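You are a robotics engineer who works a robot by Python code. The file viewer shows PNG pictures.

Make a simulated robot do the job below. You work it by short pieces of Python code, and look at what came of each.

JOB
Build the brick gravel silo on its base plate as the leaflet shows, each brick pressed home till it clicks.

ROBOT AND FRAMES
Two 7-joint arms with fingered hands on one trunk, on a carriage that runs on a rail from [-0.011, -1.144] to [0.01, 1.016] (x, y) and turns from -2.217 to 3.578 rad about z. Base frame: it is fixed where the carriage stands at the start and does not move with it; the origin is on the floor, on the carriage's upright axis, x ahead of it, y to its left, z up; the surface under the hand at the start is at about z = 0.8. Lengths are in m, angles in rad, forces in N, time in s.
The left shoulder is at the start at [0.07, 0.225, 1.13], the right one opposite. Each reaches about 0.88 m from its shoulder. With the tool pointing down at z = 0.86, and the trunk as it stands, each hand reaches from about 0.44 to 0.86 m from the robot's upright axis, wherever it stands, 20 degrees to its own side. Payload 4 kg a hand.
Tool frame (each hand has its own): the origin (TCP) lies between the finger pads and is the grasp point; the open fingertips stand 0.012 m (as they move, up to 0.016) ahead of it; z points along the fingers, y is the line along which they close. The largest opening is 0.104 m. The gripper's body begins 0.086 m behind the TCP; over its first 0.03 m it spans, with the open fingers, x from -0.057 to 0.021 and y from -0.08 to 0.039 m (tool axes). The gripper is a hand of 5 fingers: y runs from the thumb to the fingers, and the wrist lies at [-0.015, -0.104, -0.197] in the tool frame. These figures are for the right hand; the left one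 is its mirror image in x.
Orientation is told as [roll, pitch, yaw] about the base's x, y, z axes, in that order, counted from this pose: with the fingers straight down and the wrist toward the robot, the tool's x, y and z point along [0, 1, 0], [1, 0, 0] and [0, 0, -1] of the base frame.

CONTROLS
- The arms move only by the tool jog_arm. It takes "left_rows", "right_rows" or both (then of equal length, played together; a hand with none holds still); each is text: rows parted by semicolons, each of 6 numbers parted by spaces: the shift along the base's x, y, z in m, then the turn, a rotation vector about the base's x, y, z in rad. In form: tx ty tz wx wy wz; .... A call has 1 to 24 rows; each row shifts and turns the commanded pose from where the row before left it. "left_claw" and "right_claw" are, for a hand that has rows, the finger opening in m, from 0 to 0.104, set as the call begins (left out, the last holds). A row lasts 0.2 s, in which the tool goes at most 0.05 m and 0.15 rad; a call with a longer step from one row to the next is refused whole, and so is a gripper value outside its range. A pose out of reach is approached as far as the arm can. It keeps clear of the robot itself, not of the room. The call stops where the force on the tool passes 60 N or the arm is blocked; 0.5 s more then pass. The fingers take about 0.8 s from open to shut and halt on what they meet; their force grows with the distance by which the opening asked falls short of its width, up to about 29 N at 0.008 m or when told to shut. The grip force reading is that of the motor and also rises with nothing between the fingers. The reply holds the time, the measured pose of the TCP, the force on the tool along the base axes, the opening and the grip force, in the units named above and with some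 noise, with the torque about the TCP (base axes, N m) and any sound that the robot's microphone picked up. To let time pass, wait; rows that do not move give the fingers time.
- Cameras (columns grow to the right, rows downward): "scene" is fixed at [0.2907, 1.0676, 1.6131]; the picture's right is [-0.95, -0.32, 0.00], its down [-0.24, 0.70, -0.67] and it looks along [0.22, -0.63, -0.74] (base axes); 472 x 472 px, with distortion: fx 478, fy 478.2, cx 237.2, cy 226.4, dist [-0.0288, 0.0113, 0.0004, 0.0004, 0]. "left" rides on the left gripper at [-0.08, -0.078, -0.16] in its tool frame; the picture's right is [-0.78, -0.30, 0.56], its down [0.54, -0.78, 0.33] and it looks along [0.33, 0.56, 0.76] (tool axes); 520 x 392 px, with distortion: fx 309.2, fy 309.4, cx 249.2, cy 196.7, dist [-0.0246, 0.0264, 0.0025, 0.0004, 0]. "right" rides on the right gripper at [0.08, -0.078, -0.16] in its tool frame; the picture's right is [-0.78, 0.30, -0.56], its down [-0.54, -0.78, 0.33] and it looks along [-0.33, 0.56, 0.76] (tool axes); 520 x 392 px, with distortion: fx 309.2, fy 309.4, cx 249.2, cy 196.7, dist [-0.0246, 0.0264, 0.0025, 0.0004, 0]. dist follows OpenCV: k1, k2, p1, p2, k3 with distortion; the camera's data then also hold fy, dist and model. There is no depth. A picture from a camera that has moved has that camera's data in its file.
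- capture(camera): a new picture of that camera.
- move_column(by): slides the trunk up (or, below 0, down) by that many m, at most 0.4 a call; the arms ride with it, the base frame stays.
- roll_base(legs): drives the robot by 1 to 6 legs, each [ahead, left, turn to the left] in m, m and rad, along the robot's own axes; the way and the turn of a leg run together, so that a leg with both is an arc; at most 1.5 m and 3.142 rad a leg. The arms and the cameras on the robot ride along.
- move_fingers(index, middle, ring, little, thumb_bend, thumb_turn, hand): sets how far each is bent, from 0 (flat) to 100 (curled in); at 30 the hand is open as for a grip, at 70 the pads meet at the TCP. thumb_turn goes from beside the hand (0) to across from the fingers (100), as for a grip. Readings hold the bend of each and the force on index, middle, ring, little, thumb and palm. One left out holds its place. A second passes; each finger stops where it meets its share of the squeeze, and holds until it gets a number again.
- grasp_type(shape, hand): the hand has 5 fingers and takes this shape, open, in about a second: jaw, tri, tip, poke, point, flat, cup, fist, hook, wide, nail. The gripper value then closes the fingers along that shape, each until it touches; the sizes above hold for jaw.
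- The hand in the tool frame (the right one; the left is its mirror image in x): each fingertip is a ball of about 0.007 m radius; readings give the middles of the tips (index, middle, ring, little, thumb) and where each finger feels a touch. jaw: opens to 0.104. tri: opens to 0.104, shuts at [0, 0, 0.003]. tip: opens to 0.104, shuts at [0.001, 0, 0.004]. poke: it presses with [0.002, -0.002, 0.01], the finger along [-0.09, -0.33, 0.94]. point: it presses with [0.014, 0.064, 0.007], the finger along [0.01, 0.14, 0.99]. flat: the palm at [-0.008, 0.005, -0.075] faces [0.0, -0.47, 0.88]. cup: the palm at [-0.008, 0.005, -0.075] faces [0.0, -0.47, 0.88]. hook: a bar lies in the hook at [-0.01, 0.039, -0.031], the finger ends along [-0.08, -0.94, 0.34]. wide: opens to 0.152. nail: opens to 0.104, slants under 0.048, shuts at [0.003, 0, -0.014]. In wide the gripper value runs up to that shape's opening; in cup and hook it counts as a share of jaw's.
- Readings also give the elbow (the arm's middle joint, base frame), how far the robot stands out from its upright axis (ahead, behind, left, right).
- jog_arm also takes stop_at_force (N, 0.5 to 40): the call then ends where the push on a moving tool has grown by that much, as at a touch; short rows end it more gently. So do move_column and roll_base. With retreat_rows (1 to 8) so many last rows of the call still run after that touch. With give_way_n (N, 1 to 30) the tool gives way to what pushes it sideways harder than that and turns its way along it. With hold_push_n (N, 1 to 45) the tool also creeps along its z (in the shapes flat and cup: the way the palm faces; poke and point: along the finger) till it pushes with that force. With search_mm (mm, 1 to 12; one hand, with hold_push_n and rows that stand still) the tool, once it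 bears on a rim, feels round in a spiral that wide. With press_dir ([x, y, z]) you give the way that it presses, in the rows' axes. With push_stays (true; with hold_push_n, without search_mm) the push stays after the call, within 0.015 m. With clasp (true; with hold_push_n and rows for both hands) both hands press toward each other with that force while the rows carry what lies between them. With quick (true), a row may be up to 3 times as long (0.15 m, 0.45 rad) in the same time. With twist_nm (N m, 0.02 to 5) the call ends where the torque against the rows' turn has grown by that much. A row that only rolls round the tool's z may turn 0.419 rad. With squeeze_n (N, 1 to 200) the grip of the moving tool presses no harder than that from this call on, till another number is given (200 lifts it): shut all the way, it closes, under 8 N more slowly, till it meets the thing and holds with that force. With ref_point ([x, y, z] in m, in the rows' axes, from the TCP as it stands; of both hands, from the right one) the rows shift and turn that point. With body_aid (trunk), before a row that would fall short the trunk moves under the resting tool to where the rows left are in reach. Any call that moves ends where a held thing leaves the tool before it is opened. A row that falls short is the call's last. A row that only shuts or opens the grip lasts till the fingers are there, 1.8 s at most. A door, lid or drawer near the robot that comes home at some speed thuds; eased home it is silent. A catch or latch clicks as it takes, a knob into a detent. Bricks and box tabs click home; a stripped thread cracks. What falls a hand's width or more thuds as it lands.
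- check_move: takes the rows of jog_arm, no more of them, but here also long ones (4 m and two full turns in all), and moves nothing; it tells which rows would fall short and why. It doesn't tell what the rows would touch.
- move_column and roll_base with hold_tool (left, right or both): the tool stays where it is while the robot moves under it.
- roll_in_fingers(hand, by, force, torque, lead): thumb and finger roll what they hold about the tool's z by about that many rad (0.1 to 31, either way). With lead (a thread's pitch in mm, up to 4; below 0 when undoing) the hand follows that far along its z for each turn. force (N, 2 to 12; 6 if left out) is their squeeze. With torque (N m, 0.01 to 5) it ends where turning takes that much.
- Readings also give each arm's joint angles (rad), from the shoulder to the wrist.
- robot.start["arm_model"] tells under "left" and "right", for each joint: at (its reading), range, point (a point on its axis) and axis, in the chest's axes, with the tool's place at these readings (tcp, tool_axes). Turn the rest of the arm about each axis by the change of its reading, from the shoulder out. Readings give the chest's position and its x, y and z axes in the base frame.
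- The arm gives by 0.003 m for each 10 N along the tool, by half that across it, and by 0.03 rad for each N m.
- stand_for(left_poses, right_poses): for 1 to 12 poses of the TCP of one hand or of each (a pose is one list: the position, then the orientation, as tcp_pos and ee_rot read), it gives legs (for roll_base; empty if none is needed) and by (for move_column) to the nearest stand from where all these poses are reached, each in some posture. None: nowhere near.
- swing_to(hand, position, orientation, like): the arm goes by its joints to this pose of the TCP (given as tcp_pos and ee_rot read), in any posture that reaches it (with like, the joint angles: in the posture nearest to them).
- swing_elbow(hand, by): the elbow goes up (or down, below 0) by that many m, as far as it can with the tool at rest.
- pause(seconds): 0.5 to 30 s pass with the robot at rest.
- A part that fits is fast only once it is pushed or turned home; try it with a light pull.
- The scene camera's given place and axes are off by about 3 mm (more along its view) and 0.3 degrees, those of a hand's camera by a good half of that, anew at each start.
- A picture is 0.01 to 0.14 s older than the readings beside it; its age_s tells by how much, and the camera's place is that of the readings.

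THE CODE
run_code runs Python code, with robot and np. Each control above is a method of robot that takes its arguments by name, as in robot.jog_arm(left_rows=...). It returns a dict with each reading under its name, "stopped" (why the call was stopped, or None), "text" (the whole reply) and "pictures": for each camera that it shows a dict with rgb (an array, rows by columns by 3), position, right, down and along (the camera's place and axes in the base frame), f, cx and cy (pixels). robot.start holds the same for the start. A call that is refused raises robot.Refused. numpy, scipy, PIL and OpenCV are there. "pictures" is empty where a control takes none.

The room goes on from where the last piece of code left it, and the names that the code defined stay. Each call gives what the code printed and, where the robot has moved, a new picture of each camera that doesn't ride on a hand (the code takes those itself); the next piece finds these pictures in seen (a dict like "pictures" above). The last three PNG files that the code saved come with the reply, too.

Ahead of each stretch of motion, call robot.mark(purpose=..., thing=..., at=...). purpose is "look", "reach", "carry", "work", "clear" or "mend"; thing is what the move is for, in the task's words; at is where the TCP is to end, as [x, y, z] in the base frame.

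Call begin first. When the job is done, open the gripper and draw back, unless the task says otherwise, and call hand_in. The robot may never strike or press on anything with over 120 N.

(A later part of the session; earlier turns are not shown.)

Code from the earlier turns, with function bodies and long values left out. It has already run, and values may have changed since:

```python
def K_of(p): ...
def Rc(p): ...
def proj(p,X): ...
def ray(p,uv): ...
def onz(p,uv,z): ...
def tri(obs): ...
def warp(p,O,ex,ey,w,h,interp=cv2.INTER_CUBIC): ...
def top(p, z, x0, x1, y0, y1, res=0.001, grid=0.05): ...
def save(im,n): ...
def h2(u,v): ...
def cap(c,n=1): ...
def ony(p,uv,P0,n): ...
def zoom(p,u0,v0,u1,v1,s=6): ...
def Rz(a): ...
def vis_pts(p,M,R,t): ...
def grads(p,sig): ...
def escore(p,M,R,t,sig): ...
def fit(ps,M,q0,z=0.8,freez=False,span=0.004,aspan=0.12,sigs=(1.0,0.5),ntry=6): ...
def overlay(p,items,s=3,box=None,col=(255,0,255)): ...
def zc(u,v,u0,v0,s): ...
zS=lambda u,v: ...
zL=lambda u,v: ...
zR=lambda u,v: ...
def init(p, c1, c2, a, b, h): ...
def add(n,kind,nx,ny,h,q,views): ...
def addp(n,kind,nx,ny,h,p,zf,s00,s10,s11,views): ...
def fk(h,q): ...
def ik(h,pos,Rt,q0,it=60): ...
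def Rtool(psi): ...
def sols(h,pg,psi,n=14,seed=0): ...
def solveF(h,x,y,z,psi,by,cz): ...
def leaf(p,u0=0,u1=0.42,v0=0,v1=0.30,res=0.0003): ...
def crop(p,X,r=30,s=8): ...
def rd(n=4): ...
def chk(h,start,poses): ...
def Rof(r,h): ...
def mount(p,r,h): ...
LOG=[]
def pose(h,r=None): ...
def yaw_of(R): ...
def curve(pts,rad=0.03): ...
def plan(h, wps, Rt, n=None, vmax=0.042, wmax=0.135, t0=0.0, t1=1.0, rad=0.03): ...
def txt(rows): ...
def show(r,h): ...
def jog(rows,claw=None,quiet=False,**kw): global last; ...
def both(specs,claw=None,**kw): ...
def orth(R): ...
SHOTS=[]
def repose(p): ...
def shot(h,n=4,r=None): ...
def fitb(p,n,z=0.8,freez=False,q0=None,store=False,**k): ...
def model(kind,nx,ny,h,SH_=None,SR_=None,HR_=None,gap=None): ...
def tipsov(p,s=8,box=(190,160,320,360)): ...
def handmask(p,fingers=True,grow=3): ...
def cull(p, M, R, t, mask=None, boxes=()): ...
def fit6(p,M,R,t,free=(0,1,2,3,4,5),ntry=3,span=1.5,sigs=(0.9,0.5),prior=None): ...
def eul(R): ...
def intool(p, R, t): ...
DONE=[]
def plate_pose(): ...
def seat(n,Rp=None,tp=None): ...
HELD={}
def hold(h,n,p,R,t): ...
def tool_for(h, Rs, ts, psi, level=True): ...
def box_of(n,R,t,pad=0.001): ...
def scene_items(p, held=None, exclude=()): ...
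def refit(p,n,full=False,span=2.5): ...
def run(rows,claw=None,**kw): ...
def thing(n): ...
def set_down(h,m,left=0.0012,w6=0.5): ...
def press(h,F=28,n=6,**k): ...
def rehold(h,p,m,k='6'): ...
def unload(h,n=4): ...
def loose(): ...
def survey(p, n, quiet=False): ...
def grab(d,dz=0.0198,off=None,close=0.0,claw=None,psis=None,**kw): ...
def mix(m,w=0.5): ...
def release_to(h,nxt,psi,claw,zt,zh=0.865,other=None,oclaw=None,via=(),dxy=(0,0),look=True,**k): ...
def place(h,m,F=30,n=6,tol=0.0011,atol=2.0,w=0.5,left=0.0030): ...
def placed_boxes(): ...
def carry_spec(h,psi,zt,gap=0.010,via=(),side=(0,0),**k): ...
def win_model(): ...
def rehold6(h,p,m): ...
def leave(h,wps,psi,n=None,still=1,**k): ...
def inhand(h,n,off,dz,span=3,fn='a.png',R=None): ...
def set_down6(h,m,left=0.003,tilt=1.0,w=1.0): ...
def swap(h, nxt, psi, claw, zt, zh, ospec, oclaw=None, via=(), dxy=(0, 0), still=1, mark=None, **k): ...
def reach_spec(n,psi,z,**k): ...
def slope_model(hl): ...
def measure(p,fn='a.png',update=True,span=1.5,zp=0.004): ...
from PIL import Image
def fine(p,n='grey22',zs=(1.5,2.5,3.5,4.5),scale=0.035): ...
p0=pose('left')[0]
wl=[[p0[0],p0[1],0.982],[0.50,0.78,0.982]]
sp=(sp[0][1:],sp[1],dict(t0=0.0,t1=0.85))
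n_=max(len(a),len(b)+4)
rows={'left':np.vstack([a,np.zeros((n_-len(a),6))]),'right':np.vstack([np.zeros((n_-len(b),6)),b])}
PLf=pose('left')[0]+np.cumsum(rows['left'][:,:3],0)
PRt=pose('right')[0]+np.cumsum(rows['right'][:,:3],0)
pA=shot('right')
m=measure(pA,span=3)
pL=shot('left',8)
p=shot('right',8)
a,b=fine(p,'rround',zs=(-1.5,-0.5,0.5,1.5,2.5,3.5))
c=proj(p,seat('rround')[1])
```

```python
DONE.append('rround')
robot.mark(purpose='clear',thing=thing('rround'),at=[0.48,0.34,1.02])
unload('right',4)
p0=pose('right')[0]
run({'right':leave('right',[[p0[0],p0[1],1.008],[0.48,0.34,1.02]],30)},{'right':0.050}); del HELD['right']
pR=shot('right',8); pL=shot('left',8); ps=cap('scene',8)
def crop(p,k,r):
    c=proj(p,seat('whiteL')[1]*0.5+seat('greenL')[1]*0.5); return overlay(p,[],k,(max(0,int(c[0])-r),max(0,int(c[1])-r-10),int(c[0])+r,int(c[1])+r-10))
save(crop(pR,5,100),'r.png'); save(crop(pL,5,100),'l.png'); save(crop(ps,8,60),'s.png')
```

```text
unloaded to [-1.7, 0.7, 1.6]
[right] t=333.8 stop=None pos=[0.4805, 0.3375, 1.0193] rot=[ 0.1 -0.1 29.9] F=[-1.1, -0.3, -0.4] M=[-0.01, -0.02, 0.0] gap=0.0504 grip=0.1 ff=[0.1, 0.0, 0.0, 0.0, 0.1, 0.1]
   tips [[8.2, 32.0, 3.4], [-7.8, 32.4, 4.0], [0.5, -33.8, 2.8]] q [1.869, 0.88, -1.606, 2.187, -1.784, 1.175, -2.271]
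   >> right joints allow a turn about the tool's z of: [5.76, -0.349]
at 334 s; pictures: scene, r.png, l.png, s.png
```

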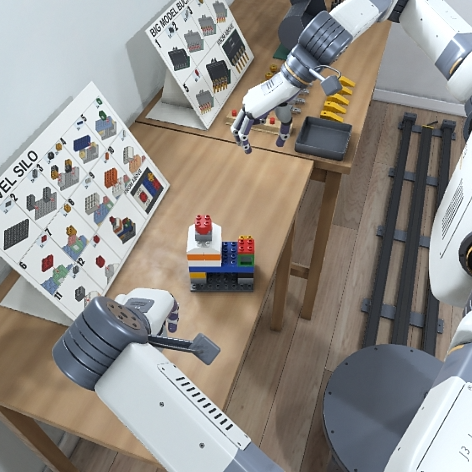

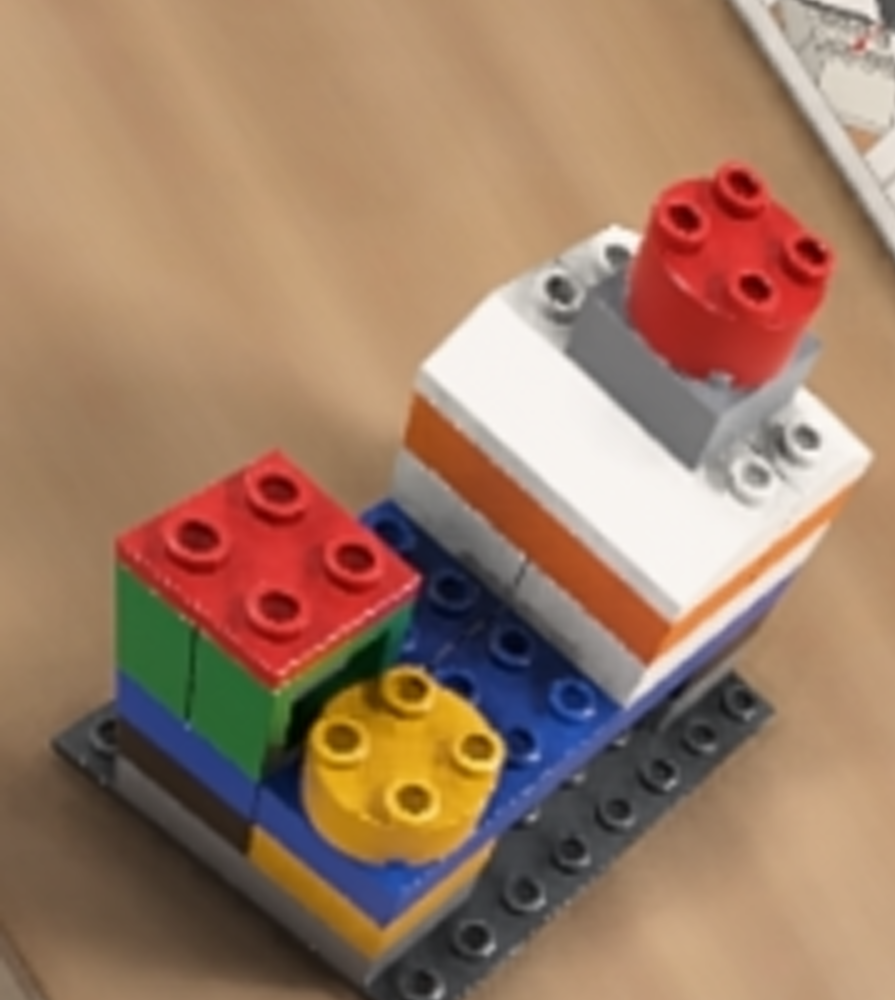

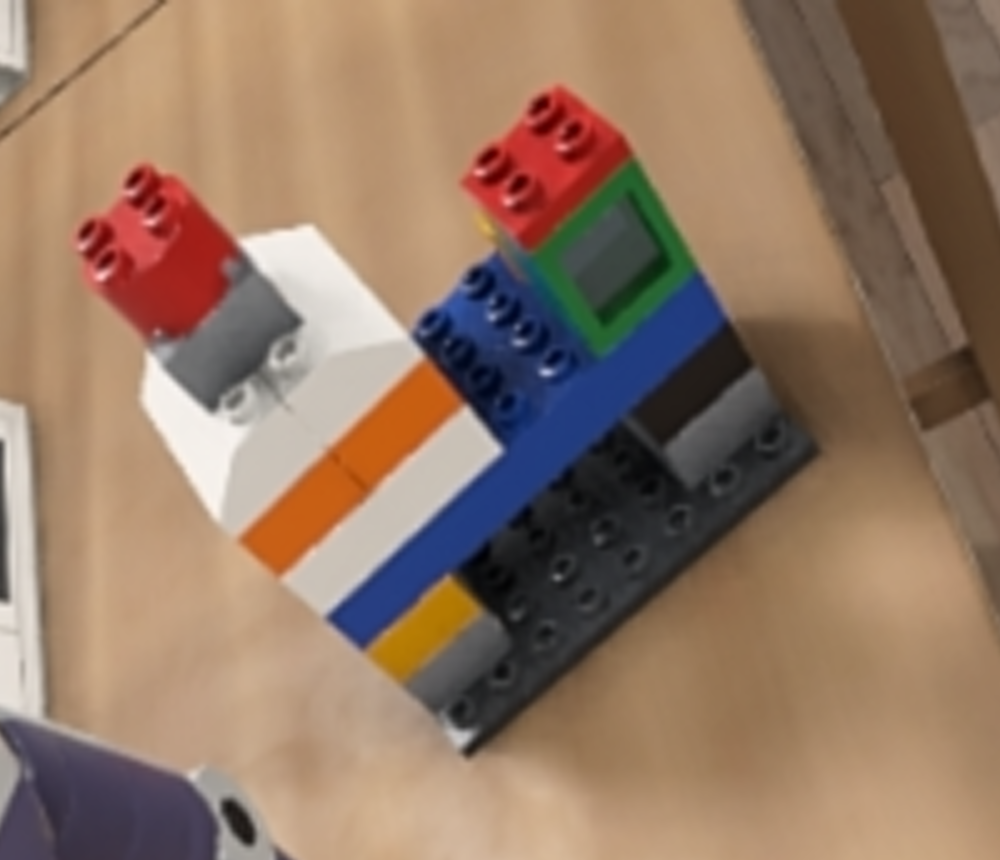

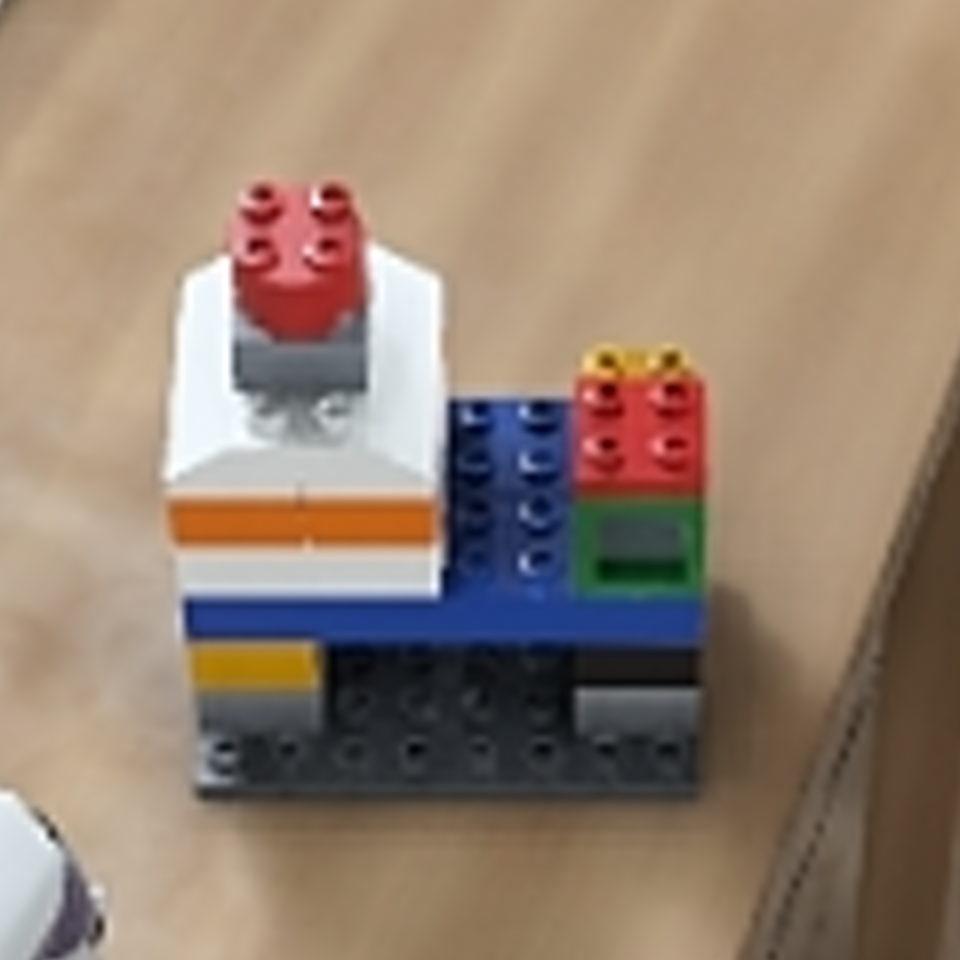

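```python
cand=[p for p in SHOTS if p['hand']=='right' and abs(p['clock']-318.8)<0.2][-1]
save(overlay(cand,[],6,(135,0,335,200)),'a.png')
s0=np.asarray(robot.start['pictures']['scene']['rgb']).astype(np.uint8); s1=np.asarray(ps['rgb']).astype(np.uint8)
Image.fromarray(np.hstack([s0,s1])).resize((1888,944),Image.LANCZOS).save('s.png')
save(overlay(pR,[],2),'r.png')
# height of every brick against its seat, in the left camera's side view
Mp=scene_items(pL); Rp,tp,sp=fit6(pL,Mp,*plate_pose(),(0,1,2,5),span=2.5,ntry=4); Rp,tp,sp=fit6(pL,Mp,Rp,tp,ntry=2,span=.5); print('plate',np.round(tp,4),eul(Rp),round(sp,2))
print(len(DONE),sum('click' in r['text'] for r in LOG))
```

```text
plate [0.5096 0.5072 0.8014] [ 0.02  0.06 18.58] 1.4
20 20
at 334 s; pictures: a.png, s.png, r.png
```

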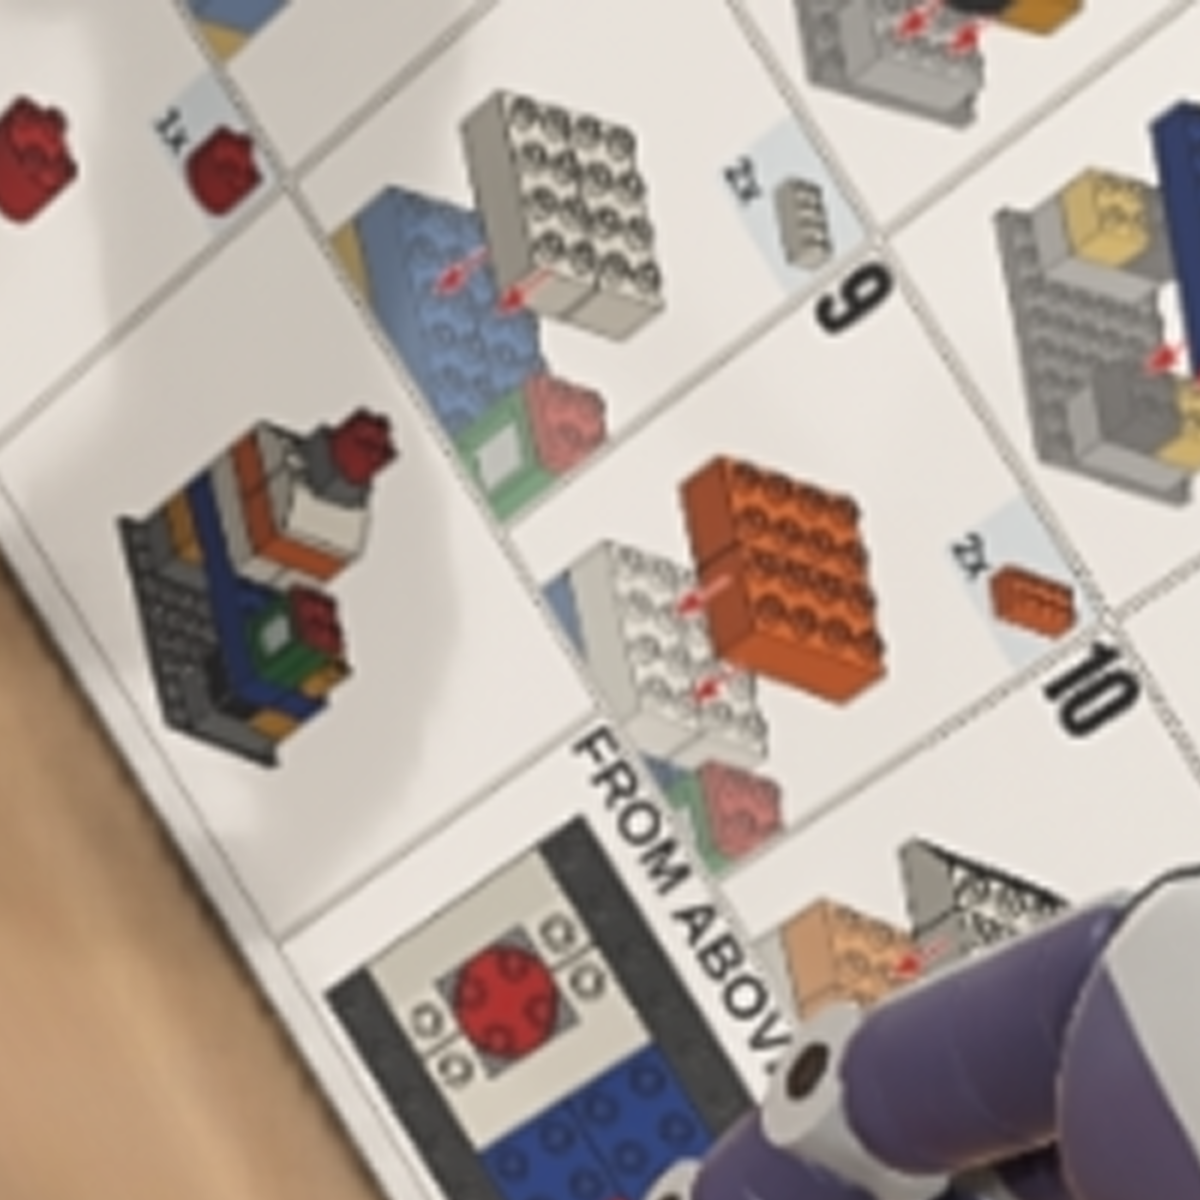

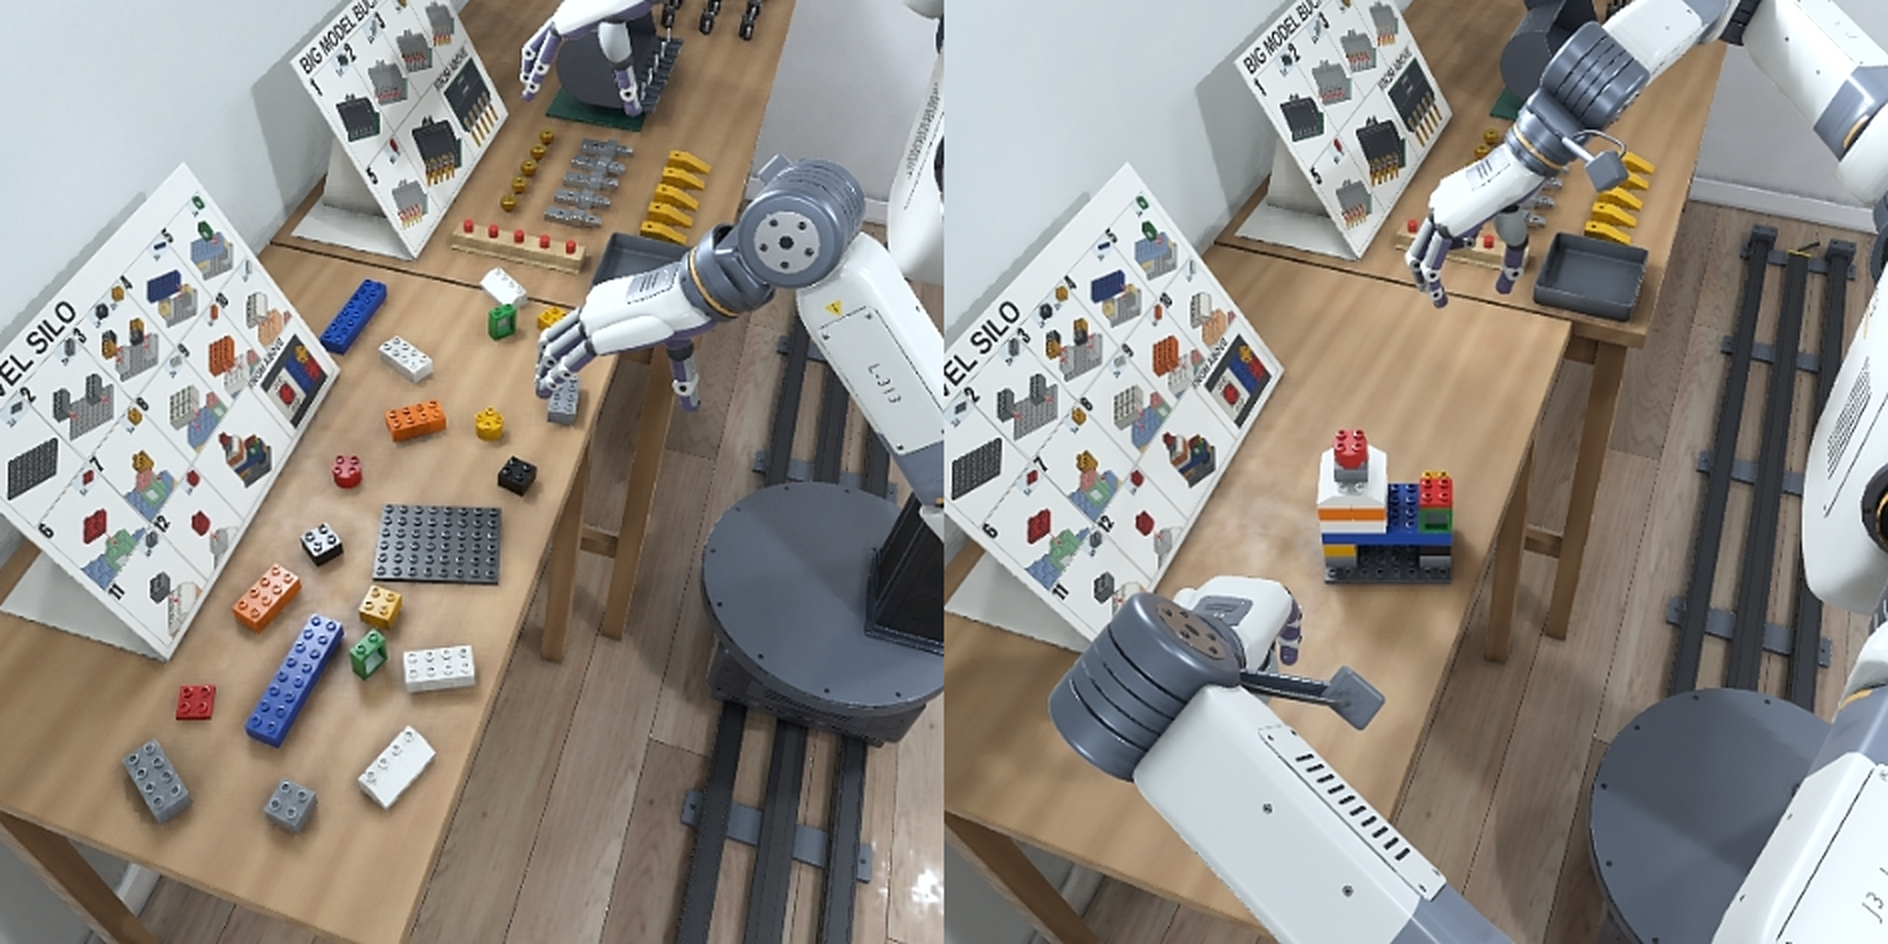

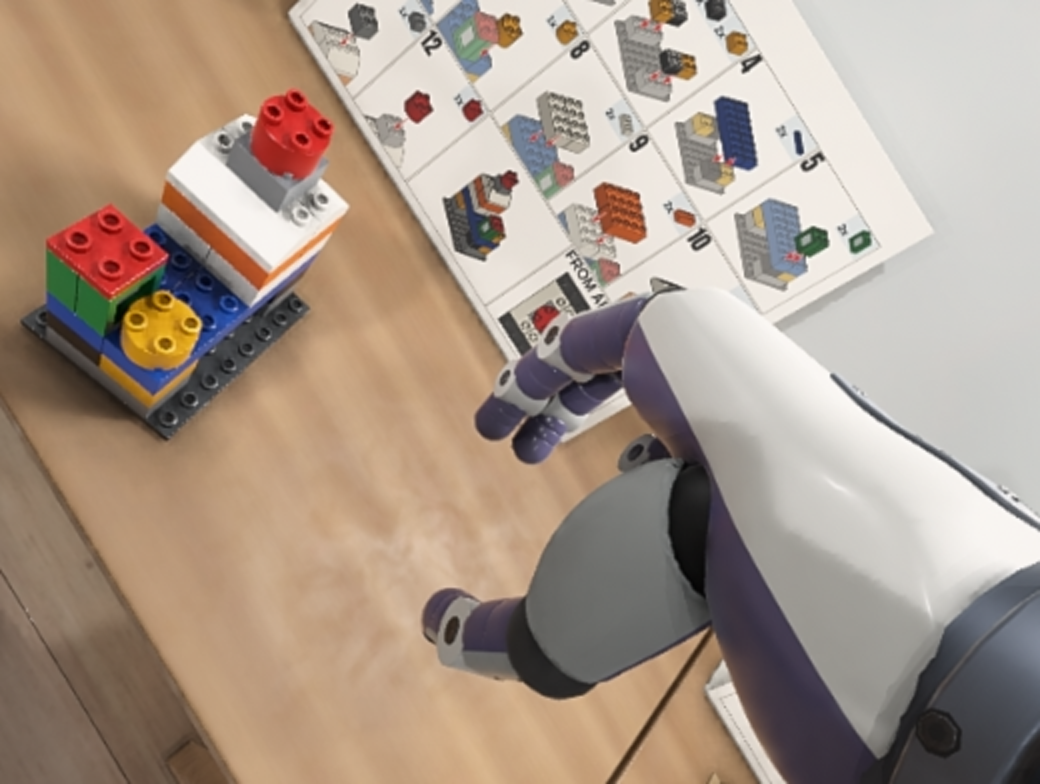

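Request:
hand_in()

```text
Handed in.
```

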